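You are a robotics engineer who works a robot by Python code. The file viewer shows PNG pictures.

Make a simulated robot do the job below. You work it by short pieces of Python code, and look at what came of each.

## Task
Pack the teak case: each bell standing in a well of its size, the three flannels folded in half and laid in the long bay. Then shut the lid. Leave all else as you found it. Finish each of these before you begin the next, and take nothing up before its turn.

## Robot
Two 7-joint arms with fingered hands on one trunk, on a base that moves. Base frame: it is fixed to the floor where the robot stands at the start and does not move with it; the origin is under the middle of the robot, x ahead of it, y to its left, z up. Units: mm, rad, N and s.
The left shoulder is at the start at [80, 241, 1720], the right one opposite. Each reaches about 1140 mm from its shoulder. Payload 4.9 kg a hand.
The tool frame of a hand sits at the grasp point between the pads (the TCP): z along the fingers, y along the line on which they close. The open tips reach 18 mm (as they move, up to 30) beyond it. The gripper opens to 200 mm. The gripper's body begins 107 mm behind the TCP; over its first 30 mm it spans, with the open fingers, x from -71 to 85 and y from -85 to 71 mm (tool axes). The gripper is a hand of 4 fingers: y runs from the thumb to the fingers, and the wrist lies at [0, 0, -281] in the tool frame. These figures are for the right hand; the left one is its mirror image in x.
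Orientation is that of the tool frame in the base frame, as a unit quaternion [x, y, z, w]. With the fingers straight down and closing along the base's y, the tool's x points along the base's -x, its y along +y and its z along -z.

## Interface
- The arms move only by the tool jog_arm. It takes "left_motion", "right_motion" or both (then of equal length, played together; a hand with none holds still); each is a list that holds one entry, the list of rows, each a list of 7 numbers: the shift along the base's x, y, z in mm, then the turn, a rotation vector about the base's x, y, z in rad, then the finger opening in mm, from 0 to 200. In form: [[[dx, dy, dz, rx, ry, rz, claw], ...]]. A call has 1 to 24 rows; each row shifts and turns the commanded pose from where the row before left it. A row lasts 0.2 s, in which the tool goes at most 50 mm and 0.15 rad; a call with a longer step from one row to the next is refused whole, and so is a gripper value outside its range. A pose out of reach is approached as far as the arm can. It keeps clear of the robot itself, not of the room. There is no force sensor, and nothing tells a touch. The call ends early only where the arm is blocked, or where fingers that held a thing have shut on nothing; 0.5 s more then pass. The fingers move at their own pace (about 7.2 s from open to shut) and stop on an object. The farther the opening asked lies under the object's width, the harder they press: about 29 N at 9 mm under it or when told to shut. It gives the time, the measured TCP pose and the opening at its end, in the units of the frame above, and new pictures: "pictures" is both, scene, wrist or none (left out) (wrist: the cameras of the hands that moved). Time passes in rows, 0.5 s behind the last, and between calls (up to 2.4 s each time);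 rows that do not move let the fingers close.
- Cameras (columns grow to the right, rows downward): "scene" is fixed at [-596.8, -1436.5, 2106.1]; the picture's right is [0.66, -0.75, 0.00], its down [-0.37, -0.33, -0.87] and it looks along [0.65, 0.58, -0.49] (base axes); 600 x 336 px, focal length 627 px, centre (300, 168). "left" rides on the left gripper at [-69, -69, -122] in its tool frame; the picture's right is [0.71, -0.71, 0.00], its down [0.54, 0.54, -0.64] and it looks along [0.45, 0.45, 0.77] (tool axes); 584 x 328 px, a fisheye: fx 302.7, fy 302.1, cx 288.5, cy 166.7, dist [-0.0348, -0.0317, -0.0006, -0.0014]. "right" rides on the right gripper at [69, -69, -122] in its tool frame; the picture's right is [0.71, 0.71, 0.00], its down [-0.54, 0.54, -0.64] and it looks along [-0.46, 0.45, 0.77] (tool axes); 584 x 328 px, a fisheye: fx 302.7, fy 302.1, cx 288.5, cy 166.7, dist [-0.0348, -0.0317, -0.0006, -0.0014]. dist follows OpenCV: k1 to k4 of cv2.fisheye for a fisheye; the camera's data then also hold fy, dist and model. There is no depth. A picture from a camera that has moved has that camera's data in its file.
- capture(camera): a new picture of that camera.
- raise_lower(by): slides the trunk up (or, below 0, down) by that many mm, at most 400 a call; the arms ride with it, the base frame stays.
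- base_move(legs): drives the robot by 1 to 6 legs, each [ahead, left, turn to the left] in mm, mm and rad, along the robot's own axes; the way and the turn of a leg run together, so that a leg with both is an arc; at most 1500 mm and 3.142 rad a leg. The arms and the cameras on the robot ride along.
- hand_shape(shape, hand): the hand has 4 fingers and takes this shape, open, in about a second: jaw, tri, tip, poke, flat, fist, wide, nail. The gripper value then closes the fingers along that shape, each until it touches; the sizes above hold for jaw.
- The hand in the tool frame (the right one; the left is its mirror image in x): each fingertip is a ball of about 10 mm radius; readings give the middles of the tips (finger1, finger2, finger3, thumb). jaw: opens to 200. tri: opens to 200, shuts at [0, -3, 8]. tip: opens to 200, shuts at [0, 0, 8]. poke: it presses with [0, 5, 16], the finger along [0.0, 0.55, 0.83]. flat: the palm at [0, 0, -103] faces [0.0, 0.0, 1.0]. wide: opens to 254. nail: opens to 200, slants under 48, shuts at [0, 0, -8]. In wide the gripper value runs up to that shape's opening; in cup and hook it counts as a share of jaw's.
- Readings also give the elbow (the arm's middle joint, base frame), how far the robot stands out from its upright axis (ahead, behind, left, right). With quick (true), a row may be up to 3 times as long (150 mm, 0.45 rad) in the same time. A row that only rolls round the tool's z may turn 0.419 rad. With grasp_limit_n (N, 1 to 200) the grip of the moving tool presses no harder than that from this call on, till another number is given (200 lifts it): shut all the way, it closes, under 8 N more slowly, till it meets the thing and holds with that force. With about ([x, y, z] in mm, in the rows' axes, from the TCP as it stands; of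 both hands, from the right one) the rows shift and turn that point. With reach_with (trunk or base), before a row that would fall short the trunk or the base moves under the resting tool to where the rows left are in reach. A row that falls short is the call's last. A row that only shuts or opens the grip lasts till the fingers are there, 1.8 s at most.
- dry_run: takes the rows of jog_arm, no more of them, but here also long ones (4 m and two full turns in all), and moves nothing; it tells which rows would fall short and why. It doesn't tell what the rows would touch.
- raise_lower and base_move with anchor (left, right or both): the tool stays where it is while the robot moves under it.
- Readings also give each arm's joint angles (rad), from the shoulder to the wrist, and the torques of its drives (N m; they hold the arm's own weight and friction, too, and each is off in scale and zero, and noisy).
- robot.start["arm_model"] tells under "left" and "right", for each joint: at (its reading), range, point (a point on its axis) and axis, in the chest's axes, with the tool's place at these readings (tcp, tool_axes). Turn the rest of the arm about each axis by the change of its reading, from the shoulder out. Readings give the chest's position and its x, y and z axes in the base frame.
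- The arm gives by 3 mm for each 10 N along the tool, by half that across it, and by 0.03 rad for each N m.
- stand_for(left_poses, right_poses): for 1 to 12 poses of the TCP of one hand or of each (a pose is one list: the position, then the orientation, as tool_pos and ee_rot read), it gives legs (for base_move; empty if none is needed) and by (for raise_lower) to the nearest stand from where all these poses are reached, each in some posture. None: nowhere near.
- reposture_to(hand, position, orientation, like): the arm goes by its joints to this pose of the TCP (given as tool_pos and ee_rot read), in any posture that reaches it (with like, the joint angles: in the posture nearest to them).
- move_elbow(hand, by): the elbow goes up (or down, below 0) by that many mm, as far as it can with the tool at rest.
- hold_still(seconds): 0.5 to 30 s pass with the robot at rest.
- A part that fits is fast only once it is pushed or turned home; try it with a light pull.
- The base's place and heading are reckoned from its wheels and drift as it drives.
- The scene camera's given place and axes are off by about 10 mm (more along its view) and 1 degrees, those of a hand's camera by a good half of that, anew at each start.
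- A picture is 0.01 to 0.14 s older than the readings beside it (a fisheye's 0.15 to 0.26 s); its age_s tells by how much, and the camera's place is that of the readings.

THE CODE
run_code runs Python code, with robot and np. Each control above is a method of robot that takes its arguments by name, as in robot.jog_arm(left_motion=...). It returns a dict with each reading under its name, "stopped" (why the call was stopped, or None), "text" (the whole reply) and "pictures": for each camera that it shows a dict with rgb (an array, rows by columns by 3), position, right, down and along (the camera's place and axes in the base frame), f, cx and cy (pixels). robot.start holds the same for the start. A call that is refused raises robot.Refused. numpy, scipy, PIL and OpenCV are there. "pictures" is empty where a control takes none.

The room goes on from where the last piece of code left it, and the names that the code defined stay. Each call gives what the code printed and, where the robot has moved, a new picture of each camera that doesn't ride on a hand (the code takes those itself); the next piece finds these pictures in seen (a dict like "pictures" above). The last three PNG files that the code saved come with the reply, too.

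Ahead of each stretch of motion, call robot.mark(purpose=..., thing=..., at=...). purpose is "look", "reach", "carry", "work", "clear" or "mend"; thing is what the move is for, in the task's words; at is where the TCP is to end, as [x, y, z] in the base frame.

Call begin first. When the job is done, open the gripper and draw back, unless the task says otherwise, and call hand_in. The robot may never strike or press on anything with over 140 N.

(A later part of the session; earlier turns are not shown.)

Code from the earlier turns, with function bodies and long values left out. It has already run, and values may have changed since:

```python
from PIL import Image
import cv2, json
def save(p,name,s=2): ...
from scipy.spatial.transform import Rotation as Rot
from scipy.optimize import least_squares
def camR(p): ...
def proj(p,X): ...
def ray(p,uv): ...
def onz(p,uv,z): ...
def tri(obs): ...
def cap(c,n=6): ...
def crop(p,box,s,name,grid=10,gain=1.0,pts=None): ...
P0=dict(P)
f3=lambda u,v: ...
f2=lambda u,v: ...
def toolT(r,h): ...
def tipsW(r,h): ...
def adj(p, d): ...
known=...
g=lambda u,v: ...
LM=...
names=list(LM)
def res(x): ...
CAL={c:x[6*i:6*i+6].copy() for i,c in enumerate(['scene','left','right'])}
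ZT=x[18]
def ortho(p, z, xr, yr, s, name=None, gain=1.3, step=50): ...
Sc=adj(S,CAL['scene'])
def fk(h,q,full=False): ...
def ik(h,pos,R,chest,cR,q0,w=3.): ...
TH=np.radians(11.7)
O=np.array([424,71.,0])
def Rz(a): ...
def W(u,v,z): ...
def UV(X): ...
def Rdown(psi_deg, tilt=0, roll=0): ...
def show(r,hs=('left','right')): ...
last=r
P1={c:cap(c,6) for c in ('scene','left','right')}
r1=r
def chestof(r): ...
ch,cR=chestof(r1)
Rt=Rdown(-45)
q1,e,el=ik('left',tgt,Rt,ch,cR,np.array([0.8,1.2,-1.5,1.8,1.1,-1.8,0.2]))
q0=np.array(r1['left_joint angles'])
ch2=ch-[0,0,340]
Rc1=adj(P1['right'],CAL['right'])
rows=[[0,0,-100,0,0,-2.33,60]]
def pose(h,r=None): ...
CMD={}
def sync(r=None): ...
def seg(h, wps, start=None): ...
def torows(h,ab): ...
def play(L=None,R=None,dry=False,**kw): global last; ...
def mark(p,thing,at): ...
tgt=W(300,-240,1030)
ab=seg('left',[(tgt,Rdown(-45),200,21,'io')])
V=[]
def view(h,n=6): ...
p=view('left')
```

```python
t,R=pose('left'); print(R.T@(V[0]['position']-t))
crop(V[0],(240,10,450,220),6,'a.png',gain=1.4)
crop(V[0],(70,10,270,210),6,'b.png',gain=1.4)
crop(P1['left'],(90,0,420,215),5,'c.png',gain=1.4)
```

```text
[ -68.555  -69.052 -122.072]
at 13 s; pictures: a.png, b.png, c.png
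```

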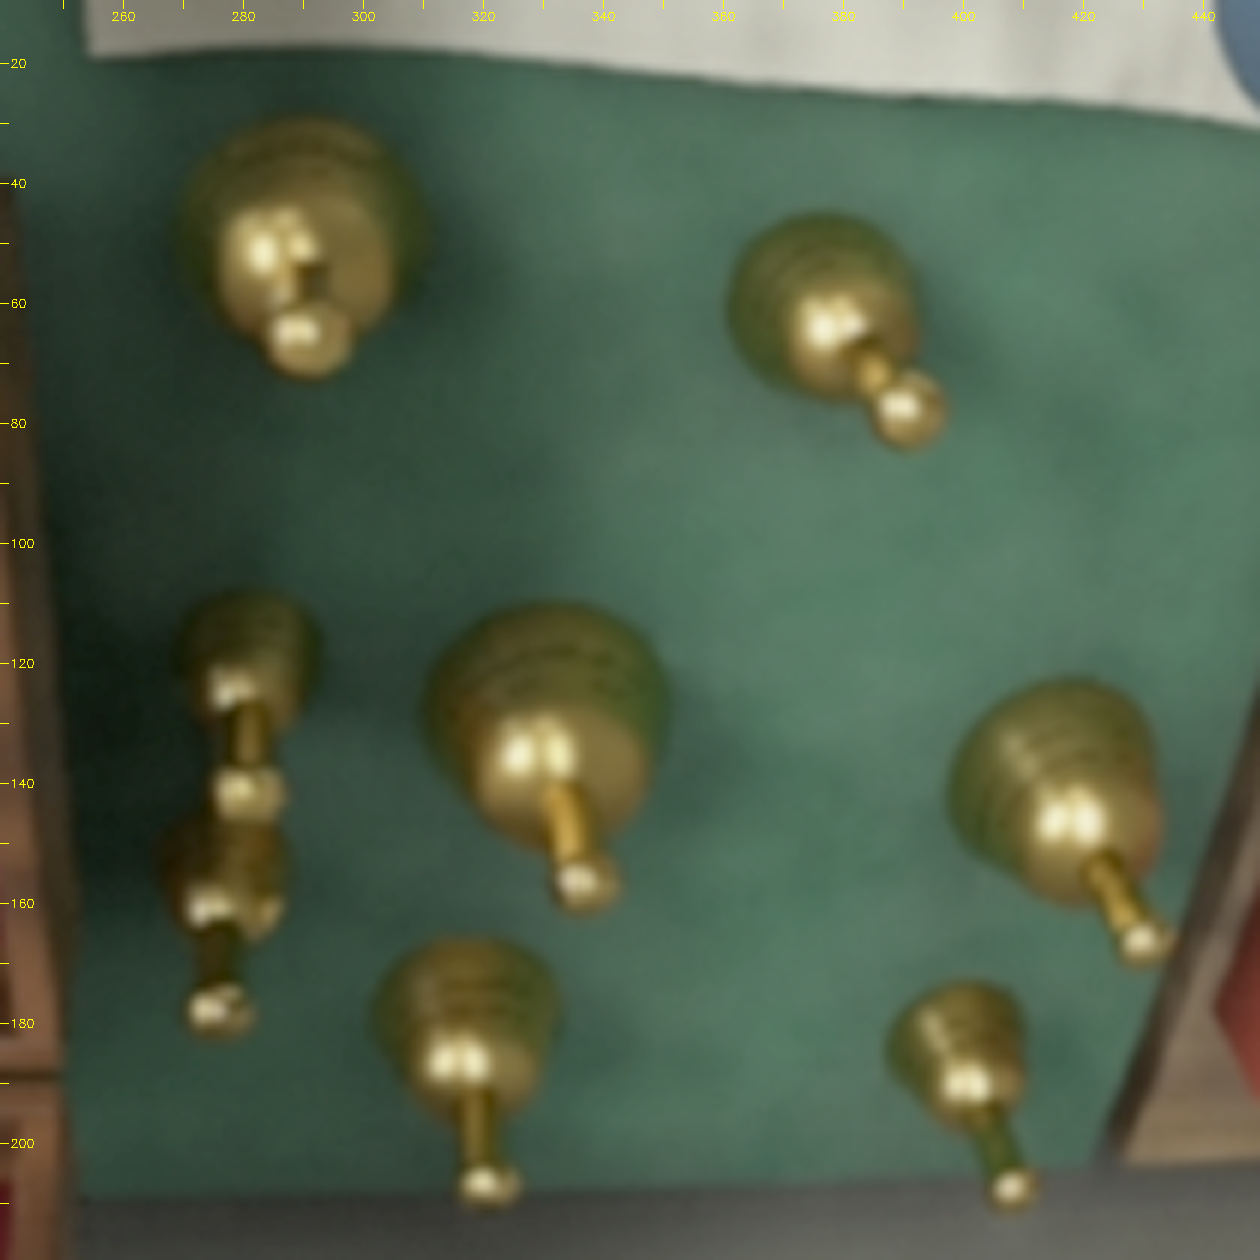

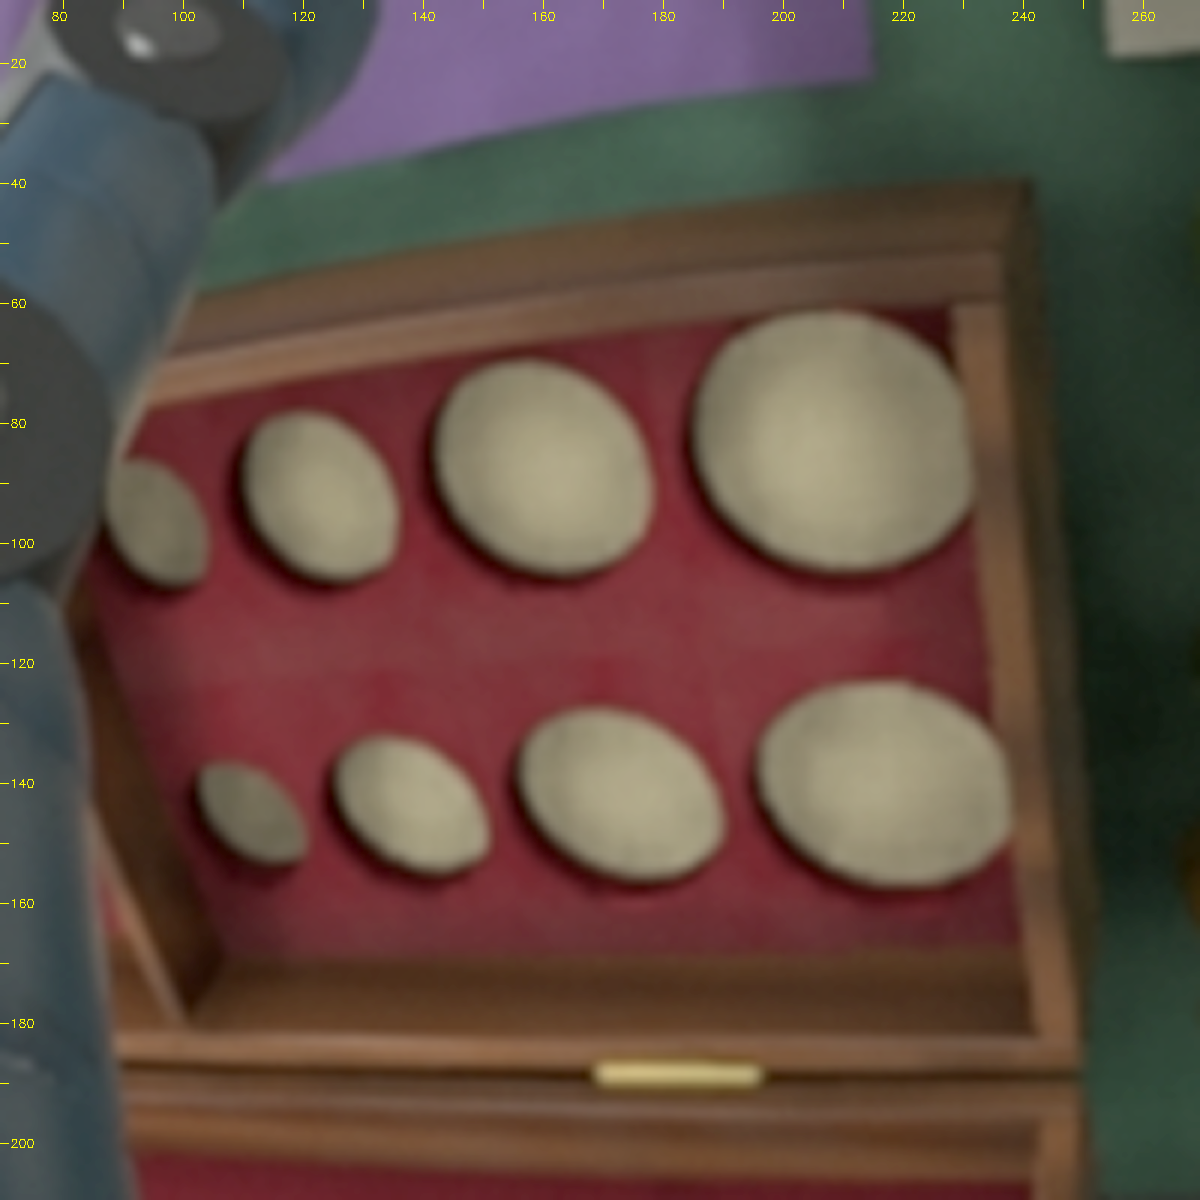

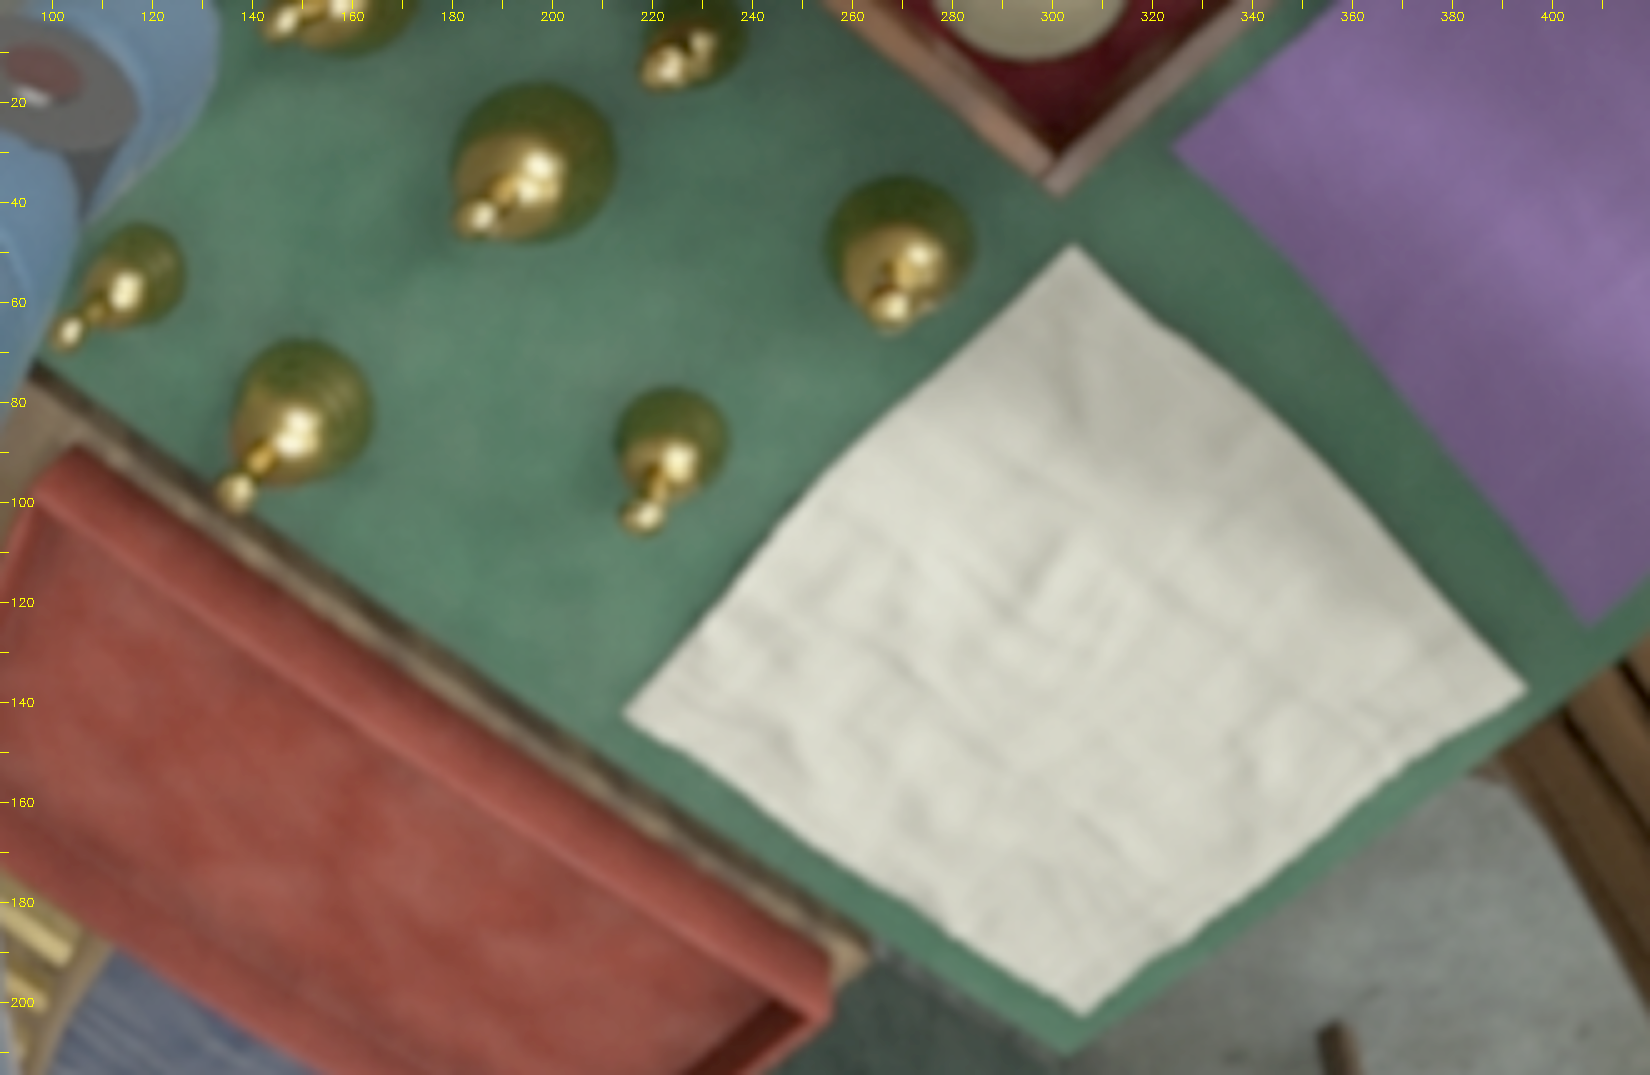

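```python
def cf(x0,y0,s): return lambda u,v:(x0+(u+.5)/s-.5,y0+(v+.5)/s-.5)
VW={'S':(P0['scene'],'scene',1),'L0':(P0['left'],'left',0),'R0':(P0['right'],'right',0),'L1':(P1['left'],'left',1),'R1':(P1['right'],'right',1),'V0':(V[0],'left',1)}
OBS=[]
for n in names:
    for c,uv in LM[n]:
        if not (n=='whFR' and c=='scene'): OBS.append(({'scene':'S','left':'L0','right':'R0'}[c],n,uv,.7))
def add(v,f,d,s=.5):
    for n,uv in d.items(): OBS.append((v,n,f(*uv),s))
add('V0',cf(240,10,6),dict(B1=(310,338),B2=(908,410),B7=(250,793),B8=(220,1010),B3=(585,882),B6=(490,1185),B4=(1143,942),B5=(1013,1187),whFR=(88,57)))
add('V0',cf(70,10,6),dict(purFL=(874,76),tabcFLb=(1032,180),cFLt=(1002,252),hingeL=(678,1075)))
add('L1',cf(90,0,5),dict(B1=(893,307),B2=(642,514),B3=(480,218),B4=(237,492),B5=(68,333),B7=(665,70),B6=(283,22),whFR=(1074,243),whFL=(621,713),whNL=(1083,1016),whNR=(1529,688),purFL=(1171,148),purNL=(1592,628),tabNL=(1068,1056),cFLt=(1060,197)))
add('R0',cf(170,180,6),dict(B1=(875,408),B2=(1063,486),B3=(822,571),B4=(1023,649),B5=(899,699),B6=(683,635),B7=(709,494),B8=(623,547),hingeL=(328,472),tabcFLb=(770,218)),.6)
add('S',cf(220,130,7),dict(B1=(418,435),B2=(257,378),B3=(438,307),B4=(254,232),B5=(346,181),B6=(541,243),B7=(531,365),B8=(595,320),whFR=(445,583),hingeL=(828,366),tabcFLb=(500,568),cFLt=(497,492)),.6)
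add('R1',f2,dict(orFR=(461,148),orFL=(675,313),orNL=(884,148),purNR=(909,181),purFR=(702,331),purFL=(820,438),whFR=(837,453),tabcFRb=(456,180),tabFR=(281,340),hingeR=(414,395),lidTR=(253,520)),.7)
add('S',g,dict(orFR=(1046,771),orNR=(905,1016),tabcFRb=(1035,740),tabFR=(1226,541),hingeR=(1001,494),lidTR=(1202,260)),.7)
KN=[({'scene':'S','left':'L0','right':'R0'}[c],X,uv,s,0) for c,X,uv,s in known]
def flat(n): return n[:2] in ('wh','pu','or','ta')
def mv0(X,e): return (np.asarray(X)-[500,-200,0])@Rz(e[2]).T+[500+e[0],-200+e[1],0]
def camv(v,x):
    p,c,ep=VW[v]; i=['scene','left','right'].index(c); q=adj(p,x[6*i:6*i+6])
    if ep==0:
        e=x[19:22]; q['position']=mv0(q['position'],e)
        for k in ('right','down','along'): q[k]=Rz(e[2])@q[k]
    return q
def BA():
    global XB,LMK,ZT
    ns=sorted({o[1] for o in OBS}); idx={n:22+3*i for i,n in enumerate(ns)}
    x0=np.r_[CAL['scene'],CAL['left'],CAL['right'],ZT,0,0,0,np.zeros(3*len(ns))]
    for n in ns:
        o=[o for o in OBS if o[1]==n]
        x0[idx[n]:idx[n]+3]=onz(camv(o[0][0],x0),o[0][2],ZT if flat(n) else ZT+60)
    def res(x):
        C={v:camv(v,x) for v in VW}
        r=[x[0:3]/[10,10,20],x[3:6]/.02,x[6:9]/[5,5,8],x[9:12]/.01,x[12:15]/[5,5,8],x[15:18]/.01,x[19:21]/15,x[21:22]/.02]
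        for v,X,uv,s,ep in KN: r.append((proj(C[v],mv0(X,x[19:22]) if ep==0 else X)-uv)/s)
        for n in ns:
            if flat(n): r.append([(x[idx[n]+2]-x[18]-(0 if n.startswith('tab') else 2))/.7])
        for v,n,uv,s in OBS: r.append((proj(C[v],x[idx[n]:idx[n]+3])-uv)/s)
        return np.concatenate(r)
    s=least_squares(res,x0,x_scale='jac',loss='soft_l1',f_scale=1.5); XB=s.x
    sd=np.sqrt(np.diag(np.linalg.pinv(s.jac.T@s.jac)))
    for i,c in enumerate(['scene','left','right']): CAL[c]=XB[6*i:6*i+6].copy(); print(c,XB[6*i:6*i+3],np.degrees(XB[6*i+3:6*i+6]),'sd',sd[6*i:6*i+3])
    ZT=XB[18]; print('ZT',ZT,sd[18],'drift',XB[19:22],'cost',s.cost)
    LMK={n:XB[idx[n]:idx[n]+3] for n in ns}
    for n in ns: print(n,UV(LMK[n]).round(1),sd[idx[n]:idx[n]+3].round(1))
    rr=s.fun[-2*len(OBS):].reshape(-1,2)
    print('big',[(o[0],o[1],r.round(1)) for o,r in zip(OBS,rr) if np.abs(r).max()>2])
BA()
```

```text
scene [-1.47  -1.728  9.808] [-1.446 -0.428  0.253] sd [5.718 4.637 5.858]
left [-0.407 -0.584 11.941] [0.259 0.406 0.151] sd [1.254 1.141 1.011]
right [-0.236  1.167  4.182] [-0.541 -0.411  0.067] sd [1.229 1.089 1.791]
ZT 799.3098702594081 1.3975814978904193 drift [-0.971  2.435  0.003] cost 20.03287468881582
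B1 [ 314.8 -232.8  858.1] [0.5 0.5 1.7]
B2 [ 326.1 -125.6  853.1] [0.8 1.  2. ]
B3 [ 426.4 -177.3  861.6] [1.  0.8 1.8]
B4 [442.  -47.4 862.4] [1.4 1.6 2.1]
B5 [529.5 -52.5 854.1] [1.9 1.8 2.3]
B6 [ 516.9 -189.5  858.9] [1.4 1.1 2. ]
B7 [ 412.  -243.7  851.3] [0.8 0.6 1.7]
B8 [ 469.5 -250.8  851.1] [2.1 1.  2.5]
cFLt [ 301.5 -288.2  847.4] [0.6 0.5 1.9]
hingeL [ 489.2 -382.7  851.8] [1.8 1.  1.9]
hingeR [ 499.5 -740.8  845.3] [12.5  8.1 12.4]
lidTR [ 669.1 -818.6  968.8] [35.  14.1 18.4]
orFL [ 276.3 -603.5  801.3] [1.5 1.4 1.5]
orFR [ 280.4 -854.2  801.3] [1.9 1.7 1.6]
orNL [  24.6 -606.5  801.2] [1.5 1.4 1.5]
orNR [  26.5 -858.3  801.3] [3.5 2.7 1.6]
purFL [ 277.3 -318.2  801.2] [0.6 0.6 1.5]
purFR [ 272.1 -568.1  801.4] [1.5 1.4 1.5]
purNL [  26.2 -312.8  801.3] [1.2 1.5 1.5]
purNR [  21.4 -561.7  801.3] [1.5 1.4 1.5]
tabFR [ 586.8 -878.7  799.3] [3.5 2.3 1.6]
tabNL [ -0.2   0.5 798.7] [1.6 2.1 1.6]
tabcFLb [ 301.5 -289.3  799.3] [0.7 0.6 1.5]
tabcFRb [ 307.2 -838.6  799.3] [1.9 1.7 1.6]
whFL [271.3 -20.1 801.3] [1.5 1.7 1.6]
whFR [ 276.3 -273.1  801.6] [0.5 0.6 1.5]
whNL [ 17.7 -25.5 801.3] [1.5 2.  1.5]
whNR [  23.  -276.3  802. ] [1.4 1.7 1.6]
big []
at 13 s; pictures: none, as the robot has not moved
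```

```python
def C(p,cam=None): return adj(p,CAL[cam or p['cam']])
def orthoT(p,z,ur,vr,s,name=None,gain=1.3,step=50,circ=(),pts=()):
    us=ur[1]-np.arange(int((ur[1]-ur[0])*s))/s; vs=vr[1]-np.arange(int((vr[1]-vr[0])*s))/s
    U,Vv=np.meshgrid(us,vs,indexing='ij'); X=np.stack([U,Vv,np.full_like(U,z)],-1)@Rz(TH).T+O
    uv=proj(p,X).astype(np.float32)
    im=cv2.remap(p['rgb'],uv[...,0],uv[...,1],cv2.INTER_CUBIC)
    im=np.clip(255*(im/255.)**(1/gain),0,255).astype(np.uint8).copy(); raw=im.copy()
    if name:
        for u_ in range(int(np.ceil(ur[0]/step))*step,int(ur[1]),step):
            r=int((ur[1]-u_)*s); cv2.putText(im,str(u_),(2,r+4),0,.45,(255,255,0),1)
            for v_ in range(int(np.ceil(vr[0]/step))*step,int(vr[1]),step):
                cv2.drawMarker(im,(int((vr[1]-v_)*s),r),(0,255,255),cv2.MARKER_CROSS,5)
        for v_ in range(int(np.ceil(vr[0]/step))*step,int(vr[1]),step):
            cv2.putText(im,str(v_),(int((vr[1]-v_)*s)-15,12),0,.45,(255,255,0),1)
        for u_,v_,d in circ:
            for a in np.linspace(0,2*np.pi,24,endpoint=False):
                cv2.circle(im,(int(round((vr[1]-v_-d/2*np.sin(a))*s)),int(round((ur[1]-u_-d/2*np.cos(a))*s))),1,(255,0,255),-1)
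        for u_,v_ in pts: cv2.drawMarker(im,(int((vr[1]-v_)*s),int((ur[1]-u_)*s)),(255,0,255),cv2.MARKER_TILTED_CROSS,9)
        Image.fromarray(im).save(name)
    return raw
from scipy.ndimage import map_coordinates
def samp(p,X):
    uv=proj(p,X); return np.stack([map_coordinates(p['rgb'][...,k].astype(float),[uv[...,1],uv[...,0]],order=1) for k in range(3)],-1)
def rim(p,c,z,r0,r1,angs,fn):
    out=[]; rs=np.arange(r0,r1,.2)
    for a in angs:
        X=np.c_[c[0]+rs*np.cos(a),c[1]+rs*np.sin(a),np.full_like(rs,z)]
        f=fn(samp(p,X)); from scipy.ndimage import gaussian_filter1d as gf
        d=-gf(f,4,order=1); i=np.argmax(d); out.append((X[i,0],X[i,1],rs[i],d[i]))
    return np.array(out)
def fitc(pts):
    s=least_squares(lambda x:np.hypot(pts[:,0]-x[0],pts[:,1]-x[1])-x[2],[pts[:,0].mean(),pts[:,1].mean(),20],loss='soft_l1',f_scale=.3); return s.x,np.median(np.abs(s.fun))
brass=lambda c:(c[...,1]-c[...,2])/(c.sum(-1)+10)
for b in ['B%d'%i for i in range(1,9)]:
    o=[]
    for v in ('V0','L1'):
        p=camv(v,XB); d=p['position']-LMK[b]; a0=np.arctan2(d[1],d[0])
        e=rim(p,LMK[b],ZT+1,11,31,a0+np.linspace(-1.2,1.2,25),brass); o.append((round(2*np.median(e[:,2]),1),round(2*e[:,2].std(),1)))
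    print(b,o,round(LMK[b][2]-ZT,1))
pv=camv('V0',XB)
orthoT(pv,ZT+1,(270,580),(-290,0),4,'a.png',gain=1.6)
orthoT(pv,ZT+10,(290,520),(-560,-270),4,'b.png',gain=1.4)
orthoT(camv('R0',XB),ZT+10,(290,520),(-560,-270),4,'c.png',gain=1.4)
```

```text
B1 [(np.float64(51.6), np.float64(1.5)), (np.float64(48.8), np.float64(1.0))] 58.8
B2 [(np.float64(43.6), np.float64(1.5)), (np.float64(42.0), np.float64(1.3))] 53.8
B3 [(np.float64(58.0), np.float64(0.8)), (np.float64(55.6), np.float64(1.6))] 62.3
B4 [(np.float64(58.4), np.float64(0.8)), (np.float64(56.8), np.float64(1.5))] 63.1
B5 [(np.float64(44.0), np.float64(2.7)), (np.float64(41.2), np.float64(1.3))] 54.8
B6 [(np.float64(50.8), np.float64(1.6)), (np.float64(22.0), np.float64(10.6))] 59.6
B7 [(np.float64(35.6), np.float64(1.4)), (np.float64(30.4), np.float64(3.4))] 52.0
B8 [(np.float64(33.6), np.float64(3.4)), (np.float64(22.0), np.float64(0.0))] 51.8
at 13 s; pictures: a.png, b.png, c.png
```

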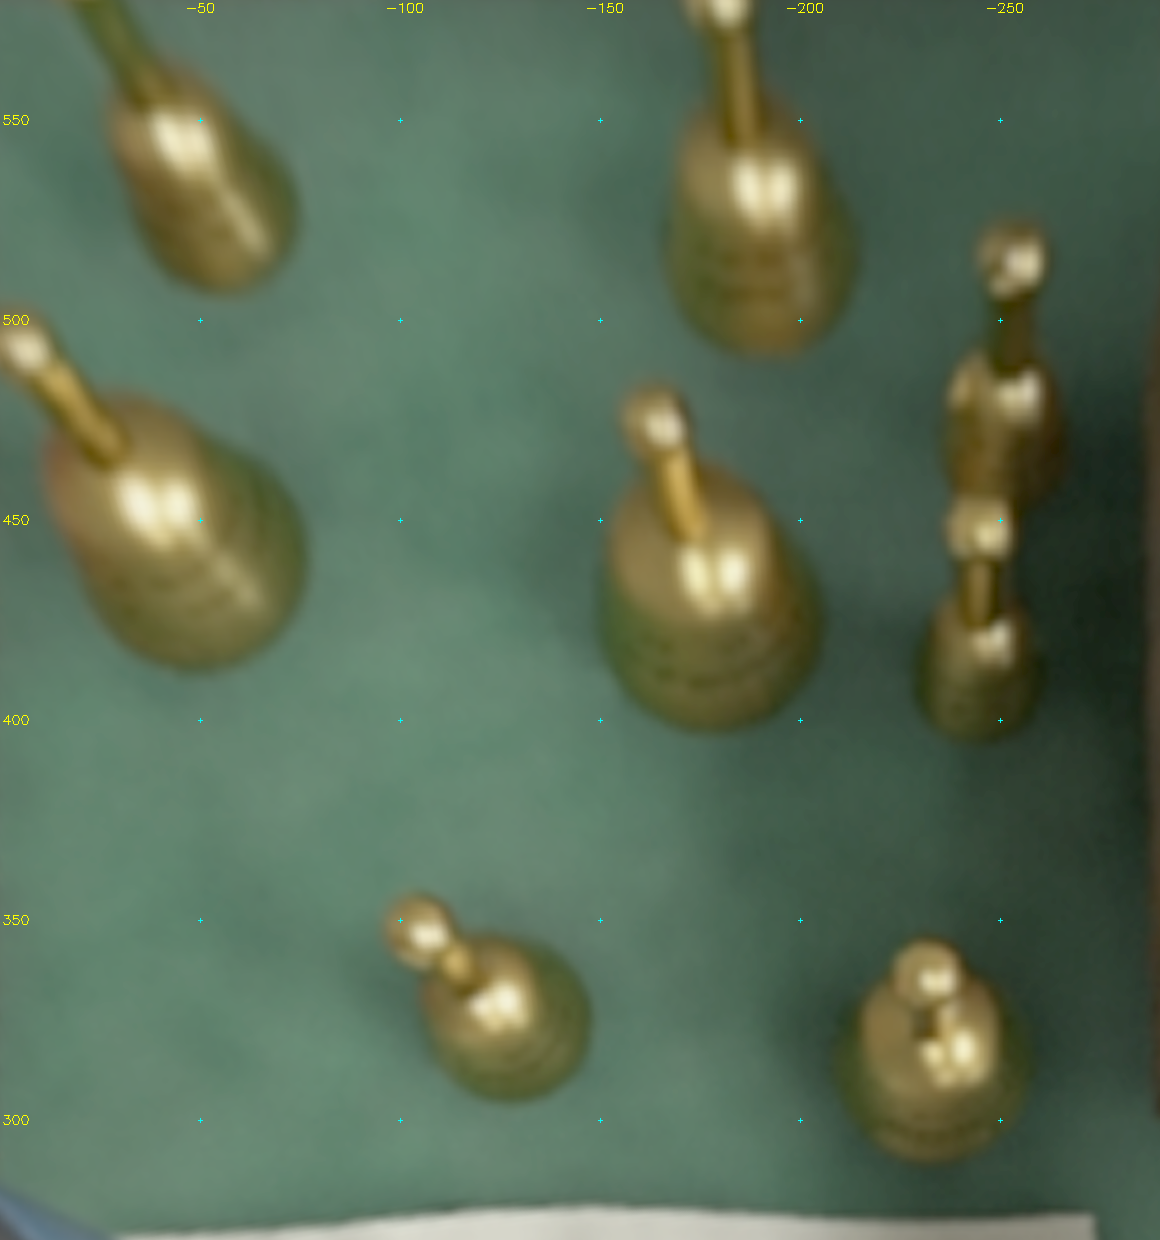

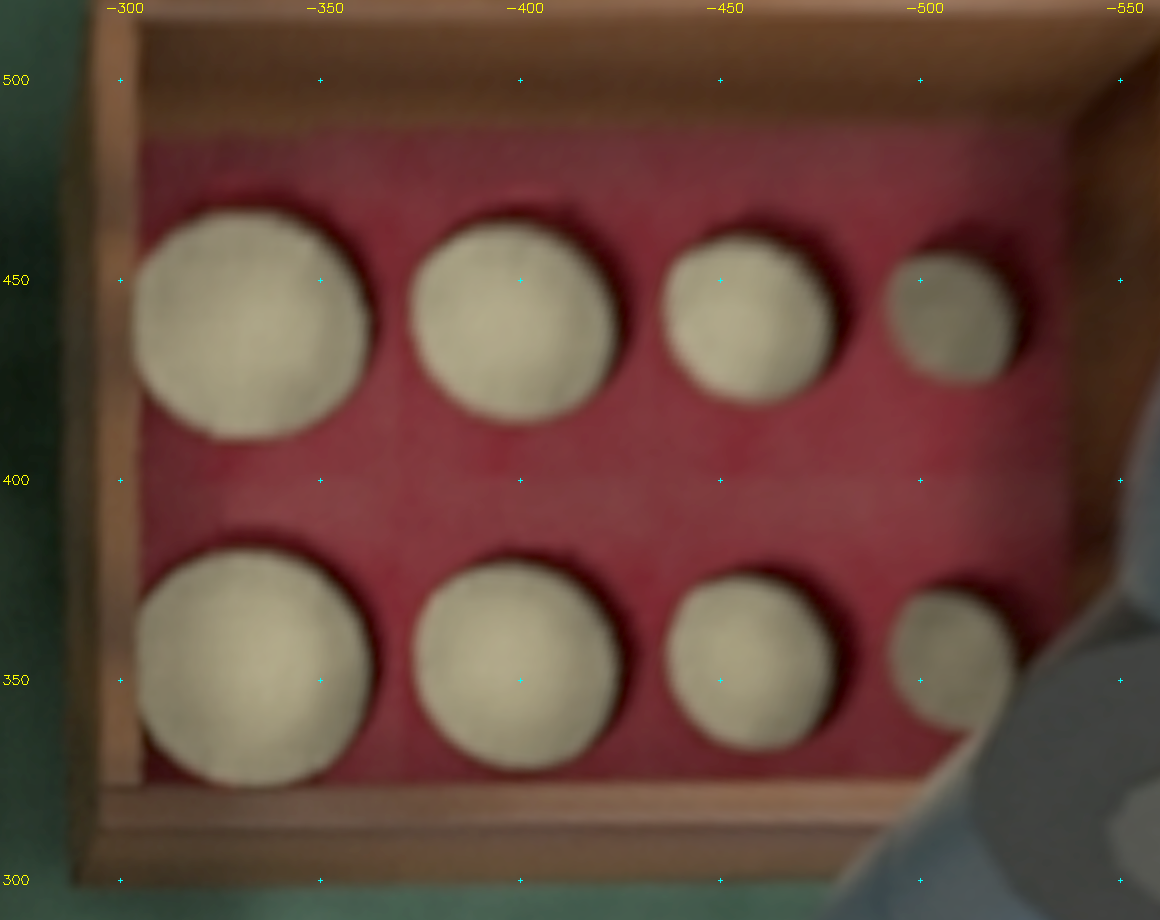

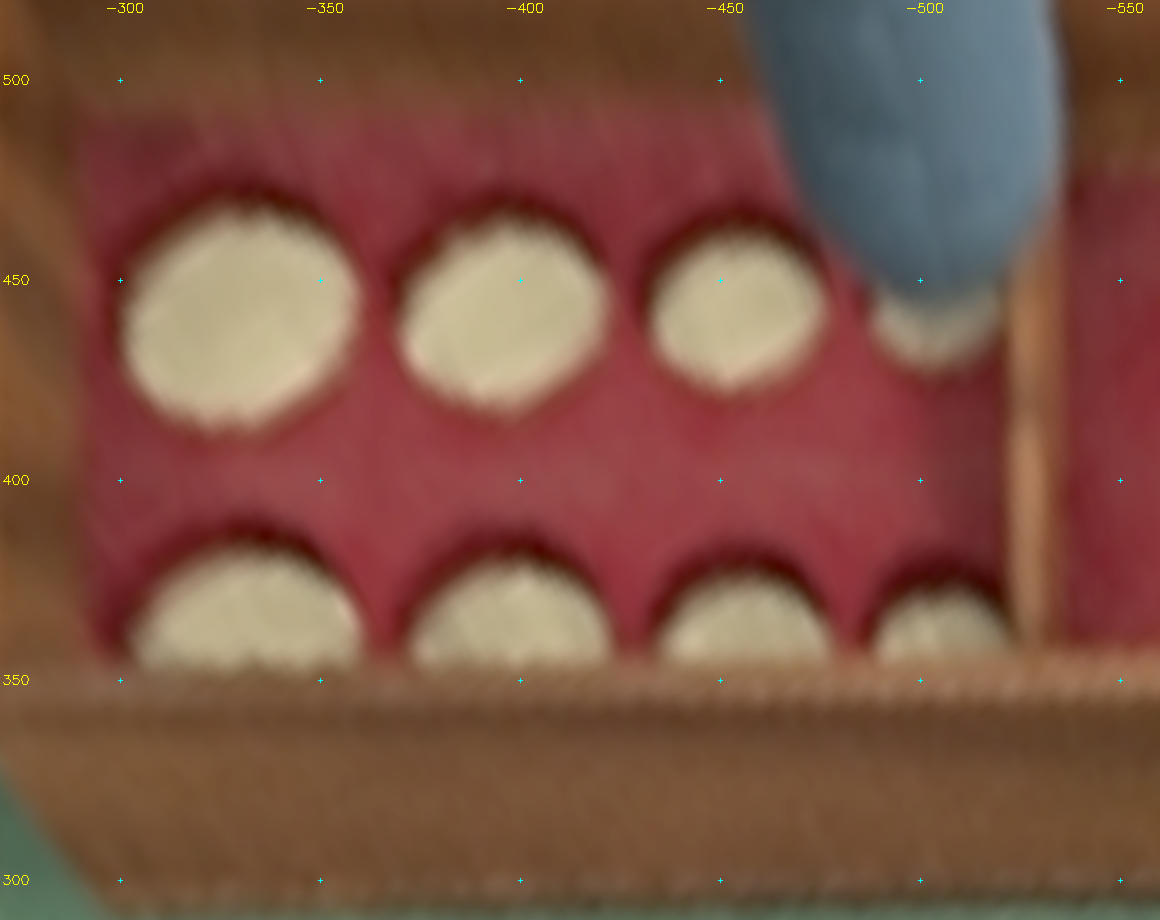

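```python
WELL={(i,j):np.array([[355,439][i],[-332,-398,-457,-508][j]],float) for i in range(2) for j in range(4)}
WD=np.array([61,53,45,37.]); ZF=ZT+10; ZI=ZT+18
beige=lambda c:c[...,1]/(c[...,0]+5)*0+c[...,1]
def welledges(p,keys,zf,zi,occl=None):
    out=[]
    for k in keys:
        c=W(*WELL[k],0); r=WD[k[1]]/2
        e=rim(p,c,zf,r-13,r+5,np.linspace(0,2*np.pi,36,endpoint=False),beige)
        for x_,y_,rr,d in e:
            X=np.array([x_,y_,zf]); dirv=(X-np.r_[c[:2],zf]); dirv/=np.linalg.norm(dirv)
            ci=samp(p,np.array([X-4*dirv]))[0]; co=samp(p,np.array([X+4*dirv]))[0]
            if ci[1]/ci[0]>.85 and ci[2]<ci[1] and co[1]/(co[0]+1)<.45 and co[2]>co[1]*.85: out.append((p,k,proj(p,X)))
    return out
def fitwells(E,fix=None):
    global ZF,ZI,WD
    ks=list(WELL); rays=np.array([ray(p,uv) for p,k,uv in E]); cs=np.array([p['position'] for p,k,uv in E]); ki=np.array([ks.index(k) for p,k,uv in E])
    def res(x):
        cen=np.array([W(*x[2*i:2*i+2],0)[:2] for i in range(8)])[ki]; rad=np.array([x[16+k[1]]/2 for k in ks])[ki]
        d=[np.linalg.norm((cs+rays*((z-cs[:,2])/rays[:,2])[:,None])[:,:2]-cen,axis=1)-rad for z in x[20:22]]
        return np.r_[np.maximum(*d)/.5,(x[:16]-x0[:16])/5]
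    x0=np.r_[np.concatenate([WELL[k] for k in ks]),WD,ZF,ZI]
    s=least_squares(res,x0,loss='soft_l1'); x=s.x
    for i,k in enumerate(ks): WELL[k]=x[2*i:2*i+2]; print(k,WELL[k].round(1),(ki==i).sum())
    WD=x[16:20];ZF,ZI=x[20:22]; print(WD,ZF,ZI,np.median(np.abs(s.fun))*.5)
E=sum([welledges(camv(v,XB),list(WELL),ZF,ZI) for v in ('V0','R0','R1','L1')],[])
print(len(E)); fitwells(E)
# lid and case
pv=camv('V0',XB)
def onv(p,uv,v):
    d=ray(p,uv)@Rz(TH); c=UV(p['position']); return c+d*(v-c[1])/d[1]
for n,uv in [('lid TL outer',f3(745,983)),('lid hinge end',f3(748,575)),('lid TL inner',f3(715,972))]: print(n,onv(pv,uv,-289 if 'inner' not in n else -299))
for n,uv in [('lidTL front',g(470,92)),('lidTL back',g(484,86))]: print(n,onv(Sc:=camv('S',XB),uv,-288))
for n,uv in [('lidTR front',g(1190,275)),('lidTR back',g(1203,259))]: print(n,onv(Sc,uv,-836))
print(onv(camv('R1',XB),f2(253,520),-836))
crop(camv('R1',XB),(110,80,400,328),5,'a.png',gain=1.6)
```

```text
code14:13: RuntimeWarning: invalid value encountered in scalar divide
  if ci[1]/ci[0]>.85 and ci[2]<ci[1] and co[1]/(co[0]+1)<.45 and co[2]>co[1]*.85: out.append((p,k,proj(p,X)))
232
(0, 0) [ 352.5 -331.7] 34
(0, 1) [ 353.  -397.9] 33
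(0, 2) [ 353.5 -456.1] 32
(0, 3) [ 354.  -506.2] 20
(1, 0) [ 437.6 -331.1] 28
(1, 1) [ 438.2 -397.2] 33
(1, 2) [ 439.  -455.3] 35
(1, 3) [ 439.1 -505.7] 17
[61.443 53.302 45.175 36.81 ] 807.3331727874986 815.2390740634305 0.16593937559517258
lid TL outer [ 593.735 -289.    1007.914]
lid hinge end [ 497.541 -289.     847.128]
lid TL inner [ 572.085 -299.    1011.027]
lidTL front [ 549.564 -288.    1026.589]
lidTL back [ 572.021 -288.    1021.563]
lidTR front [ 551.462 -836.    1025.25 ]
lidTR back [ 582.062 -836.    1022.112]
[ 565.583 -836.    1016.842]
at 13 s; pictures: a.png
```

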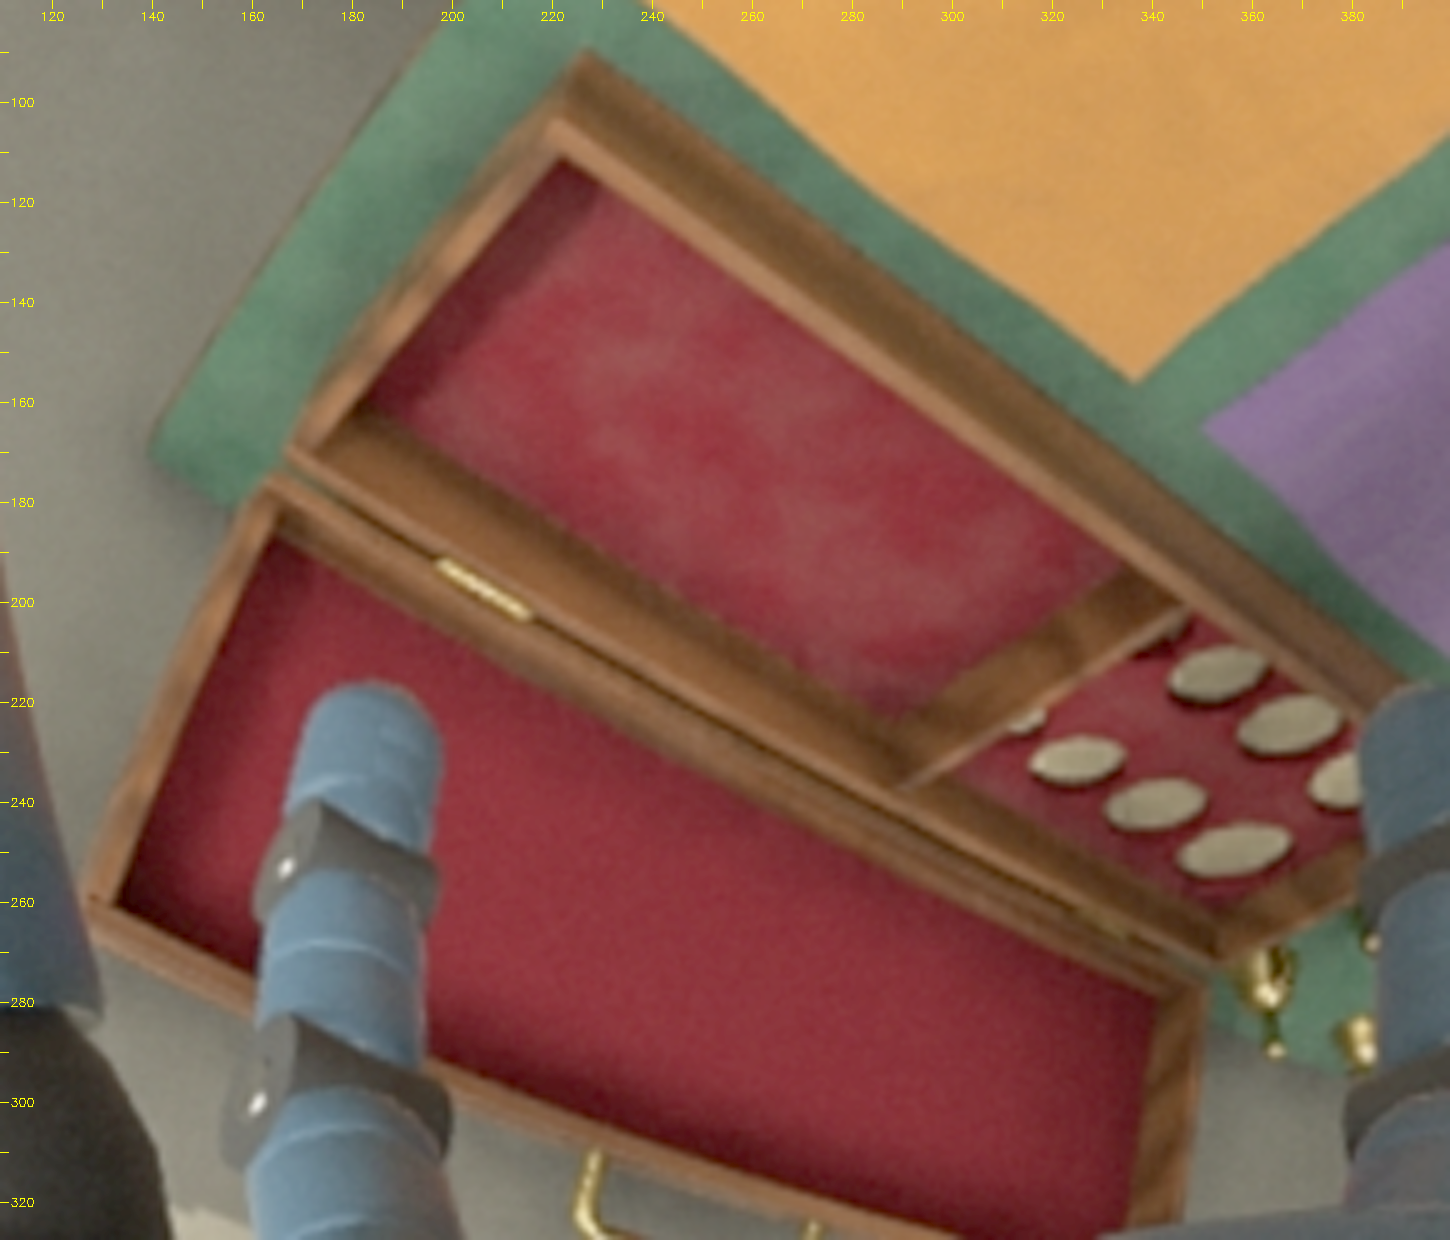

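```python
b=LMK['B1']; tgt=np.r_[b[:2],925]
mark('reach','bell',np.r_[b[:2],b[2]-3])
play(L=seg('left',[(tgt,Rdown(-45),36,12,'io')]))
print(last['left_fingertips'],last['chest position'])
p=view('left'); crop(p,(0,0,584,328),3,'a.png',gain=1.3)
```

```text
t 15.5 stopped None
left uvz [ 313.9 -231.3  925.9] w 41.2 q [-0.84, 0.37, 0.998, 1.203, -0.312, -1.419, -0.84] elb [ -90. -238. 1311.]
  err [-1.2  1.3  0.9] [ 0.09  0.31 -0.08]
[[-18.4, -0.2, 4.5], [-0.1, 17.6, 3.8], [17.8, -0.1, 3.1], [0.8, -27.4, 5.1]] [188.5, -349.9, 1719.4]
view 1
at 15 s; pictures: scene, a.png
```

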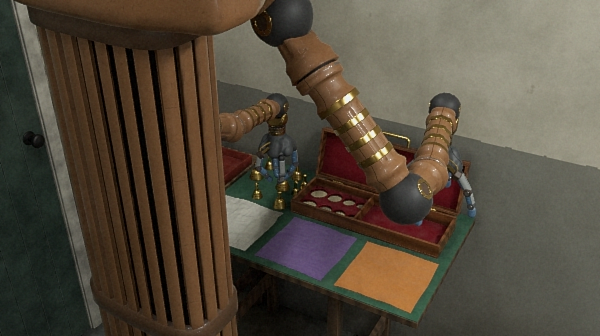

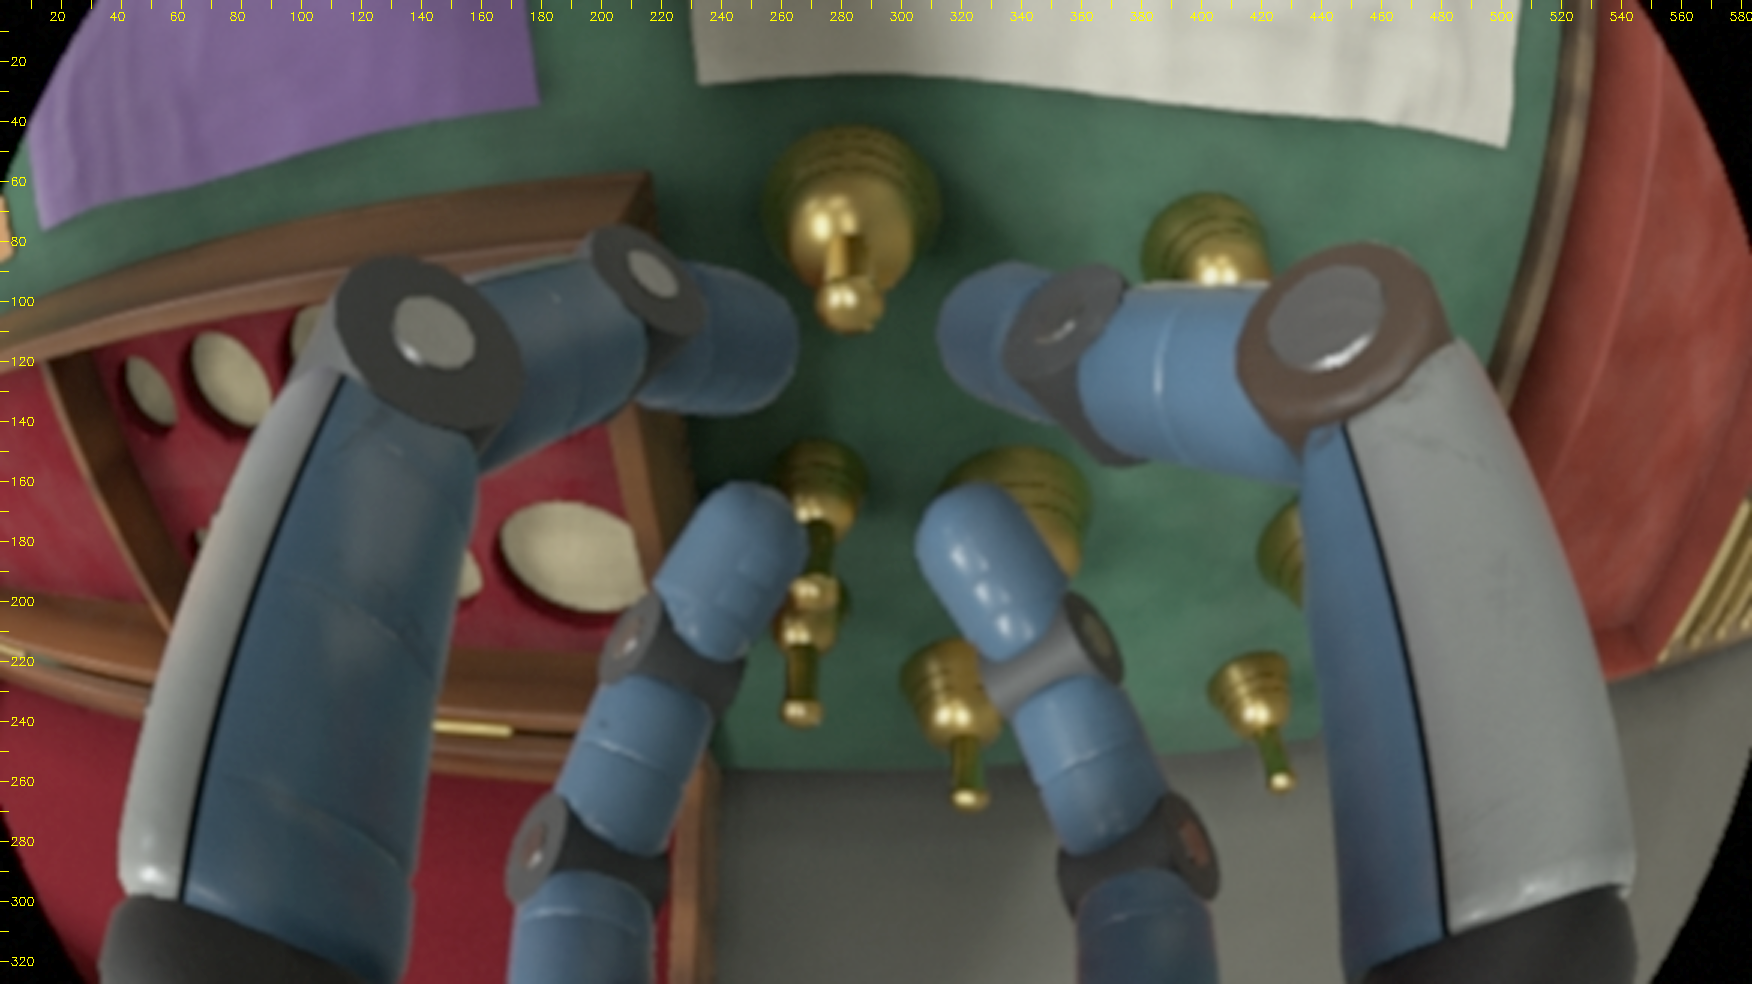

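```python
rr=robot.capture(camera='left'); print(rr.keys())
ch,cR=chestof(last); q0=np.array(last['left_joint angles']); T0,A0=fk('left',q0)
t_,R_m=cR@T0+ch,cR@A0
for guess in ([0.2,.3,-.5,1.2,.15,-1.42,-.4],[0.5,.37,-.9,1.2,.3,-1.42,-.4],[0.0,.3,-.25,1.2,.1,-1.42,-.5]):
    q1,e,el=ik('left',t_,R_m,ch,cR,np.array(guess)); print(q1,e,UV(el).round())
    for s in np.linspace(0,1,5):
        T,A,pp=fk('left',q0+(q1-q0)*s,True); print('   ',round(s,2),UV(cR@T+ch).round(),(cR@A)[:,2])
print(UV(cR@fk('left',q0,True)[2][1]+ch))
crop(seen['scene'],(220,80,340,210),8,'a.png',gain=1.3)
```

```text
dict_keys(['stopped', 'text', 'taken', 'pictures'])
[ 0.206  0.281 -0.521  1.203  0.14  -1.45  -0.482] 0.003652988037487257 [ -76. -113. 1300.]
    0.0 [ 311. -230.  928.] [-0.001 -0.001 -1.   ]
    0.25 [ 356. -227.  957.] [ 0.064  0.01  -0.998]
    0.5 [ 369. -225.  967.] [ 0.084  0.017 -0.996]
    0.75 [ 354. -225.  956.] [ 0.061  0.014 -0.998]
    1.0 [ 311. -230.  928.] [-0.001 -0.001 -1.   ]
[ 0.46   0.351 -0.925  1.203  0.282 -1.426 -0.37 ] 0.0022724109973423254 [ -61.  -76. 1308.]
    0.0 [ 311. -230.  928.] [-0.001 -0.001 -1.   ]
    0.25 [ 379. -240.  976.] [ 0.105  0.001 -0.995]
    0.5 [ 401. -243.  993.] [ 0.14   0.005 -0.99 ]
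    0.75 [ 379. -239.  975.] [ 0.104  0.006 -0.995]
    1.0 [ 311. -230.  928.] [-0.001 -0.001 -1.   ]
[ 0.018  0.26  -0.257  1.203  0.067 -1.456 -0.54 ] 0.002736096707446242 [ -82. -133. 1298.]
    0.0 [ 311. -230.  928.] [-0.001 -0.001 -1.   ]
    0.25 [ 344. -224.  949.] [ 0.046  0.011 -0.999]
    0.5 [ 354. -222.  955.] [ 0.06   0.016 -0.998]
    0.75 [ 342. -223.  947.] [ 0.043  0.013 -0.999]
    1.0 [ 311. -230.  928.] [-0.001 -0.001 -1.   ]
[-235.564 -120.852 1719.46 ]
at 15 s; pictures: a.png
```

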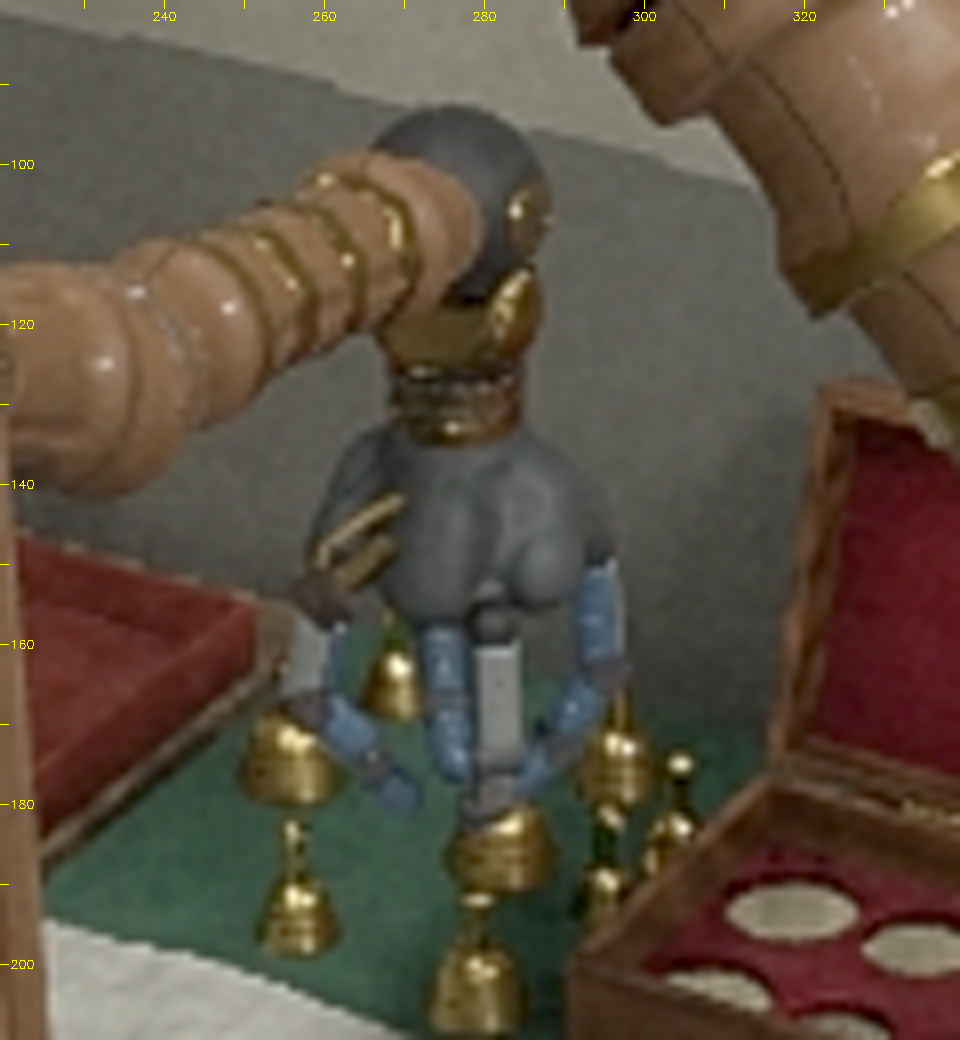

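```python
b=LMK['B1']; tgt=np.r_[b[:2],925]
mark('reach','bell',np.r_[b[:2],b[2]-3])
r=robot.reposture_to(hand='left',position=[float(a) for a in tgt],orientation=[float(a) for a in Rot.from_matrix(Rdown(-45)).as_quat()],like=[0.46,0.35,-0.92,1.2,0.28,-1.43,-0.37]); last=r; show(r)
print(r['left_fingertips'])
if not r['stopped']:
    r=robot.raise_lower(by=-330,anchor='both'); last=r; show(r); print(r['text'])
sync()
p=view('left'); crop(p,(0,0,584,328),3,'a.png',gain=1.3)
```

```text
t 20.6 stopped None
left uvz [ 314.6 -233.1  924.6] w 35.6 q [0.435, 0.337, -0.885, 1.201, 0.258, -1.419, -0.375] elb [ -64.  -83. 1307.]
right uvz [ 150.5 -848.3 1124.8] w 200.0 q [1.735, 0.754, -1.784, 1.93, 0.74, -1.691, -1.337] elb [-263. -905. 1388.]
[[-28.2, -0.5, 8.2], [0.1, 27.5, 8.3], [26.9, -0.2, 7.5], [-0.7, -28.4, 8.2]]
t 26.1 stopped None
left uvz [ 314.8 -232.4  925.3] w 35.6 q [0.681, 0.695, -1.199, 1.845, 0.719, -2.016, 0.024] elb [  24.   29. 1058.]
right uvz [ 150.8 -848.1 1125.7] w 200.0 q [1.503, 1.194, -1.286, 2.206, 1.414, -2.012, -0.958] elb [ -189. -1022.  1238.]
time_s: 26.1
left_tool_pos: [779.4, -92.7, 925.3]
left_ee_rot: [0.88, 0.476, 0.001, 0.0]
left_gripper_width: 35.6
left_shape: jaw
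left_fingertips: [[-28.2, -0.5, 8.2], [0.1, 27.5, 8.3], [26.9, -0.2, 7.5], [-0.7, -28.4, 8.2]]
left_joint angles: [0.681, 0.695, -1.199, 1.845, 0.719, -2.016, 0.024]
left_joint torques: [1.62, 25.8, 9.62, 7.91, -0.1, -0.04, -0.12]
left_elbow: [442.0, 104.0, 1058.1]
right_tool_pos: [743.6, -728.9, 1125.7]
right_ee_rot: [-0.091, 0.996, 0.001, -0.001]
right_gripper_width: 200.0
right_shape: jaw
right_fingertips: [[108.4, -0.6, 7.8], [0.0, 109.0, 7.8], [-109.0, -0.1, 8.8], [0.2, -111.0, 7.5]]
right_joint angles: [1.503, 1.194, -1.286, 2.206, 1.414, -2.012, -0.958]
right_joint torques: [2.93, 25.09, 13.4, 3.18, -0.03, -0.1, -0.07]
right_elbow: [446.0, -968.0, 1238.0]
trunk travel left (down, up): [-408.0, 432.0]
robot x, y, heading: [182.1, -347.1, 0.18]
stands out: [700.0, 300.0, 480.0, 750.0]
chest position: [188.1, -348.5, 1391.3]
chest axes: [[0.9838, 0.179, -0.0036], [-0.179, 0.9839, 0.0014], [0.0038, -0.0007, 1.0]]
view 2
at 26 s; pictures: scene, a.png
```

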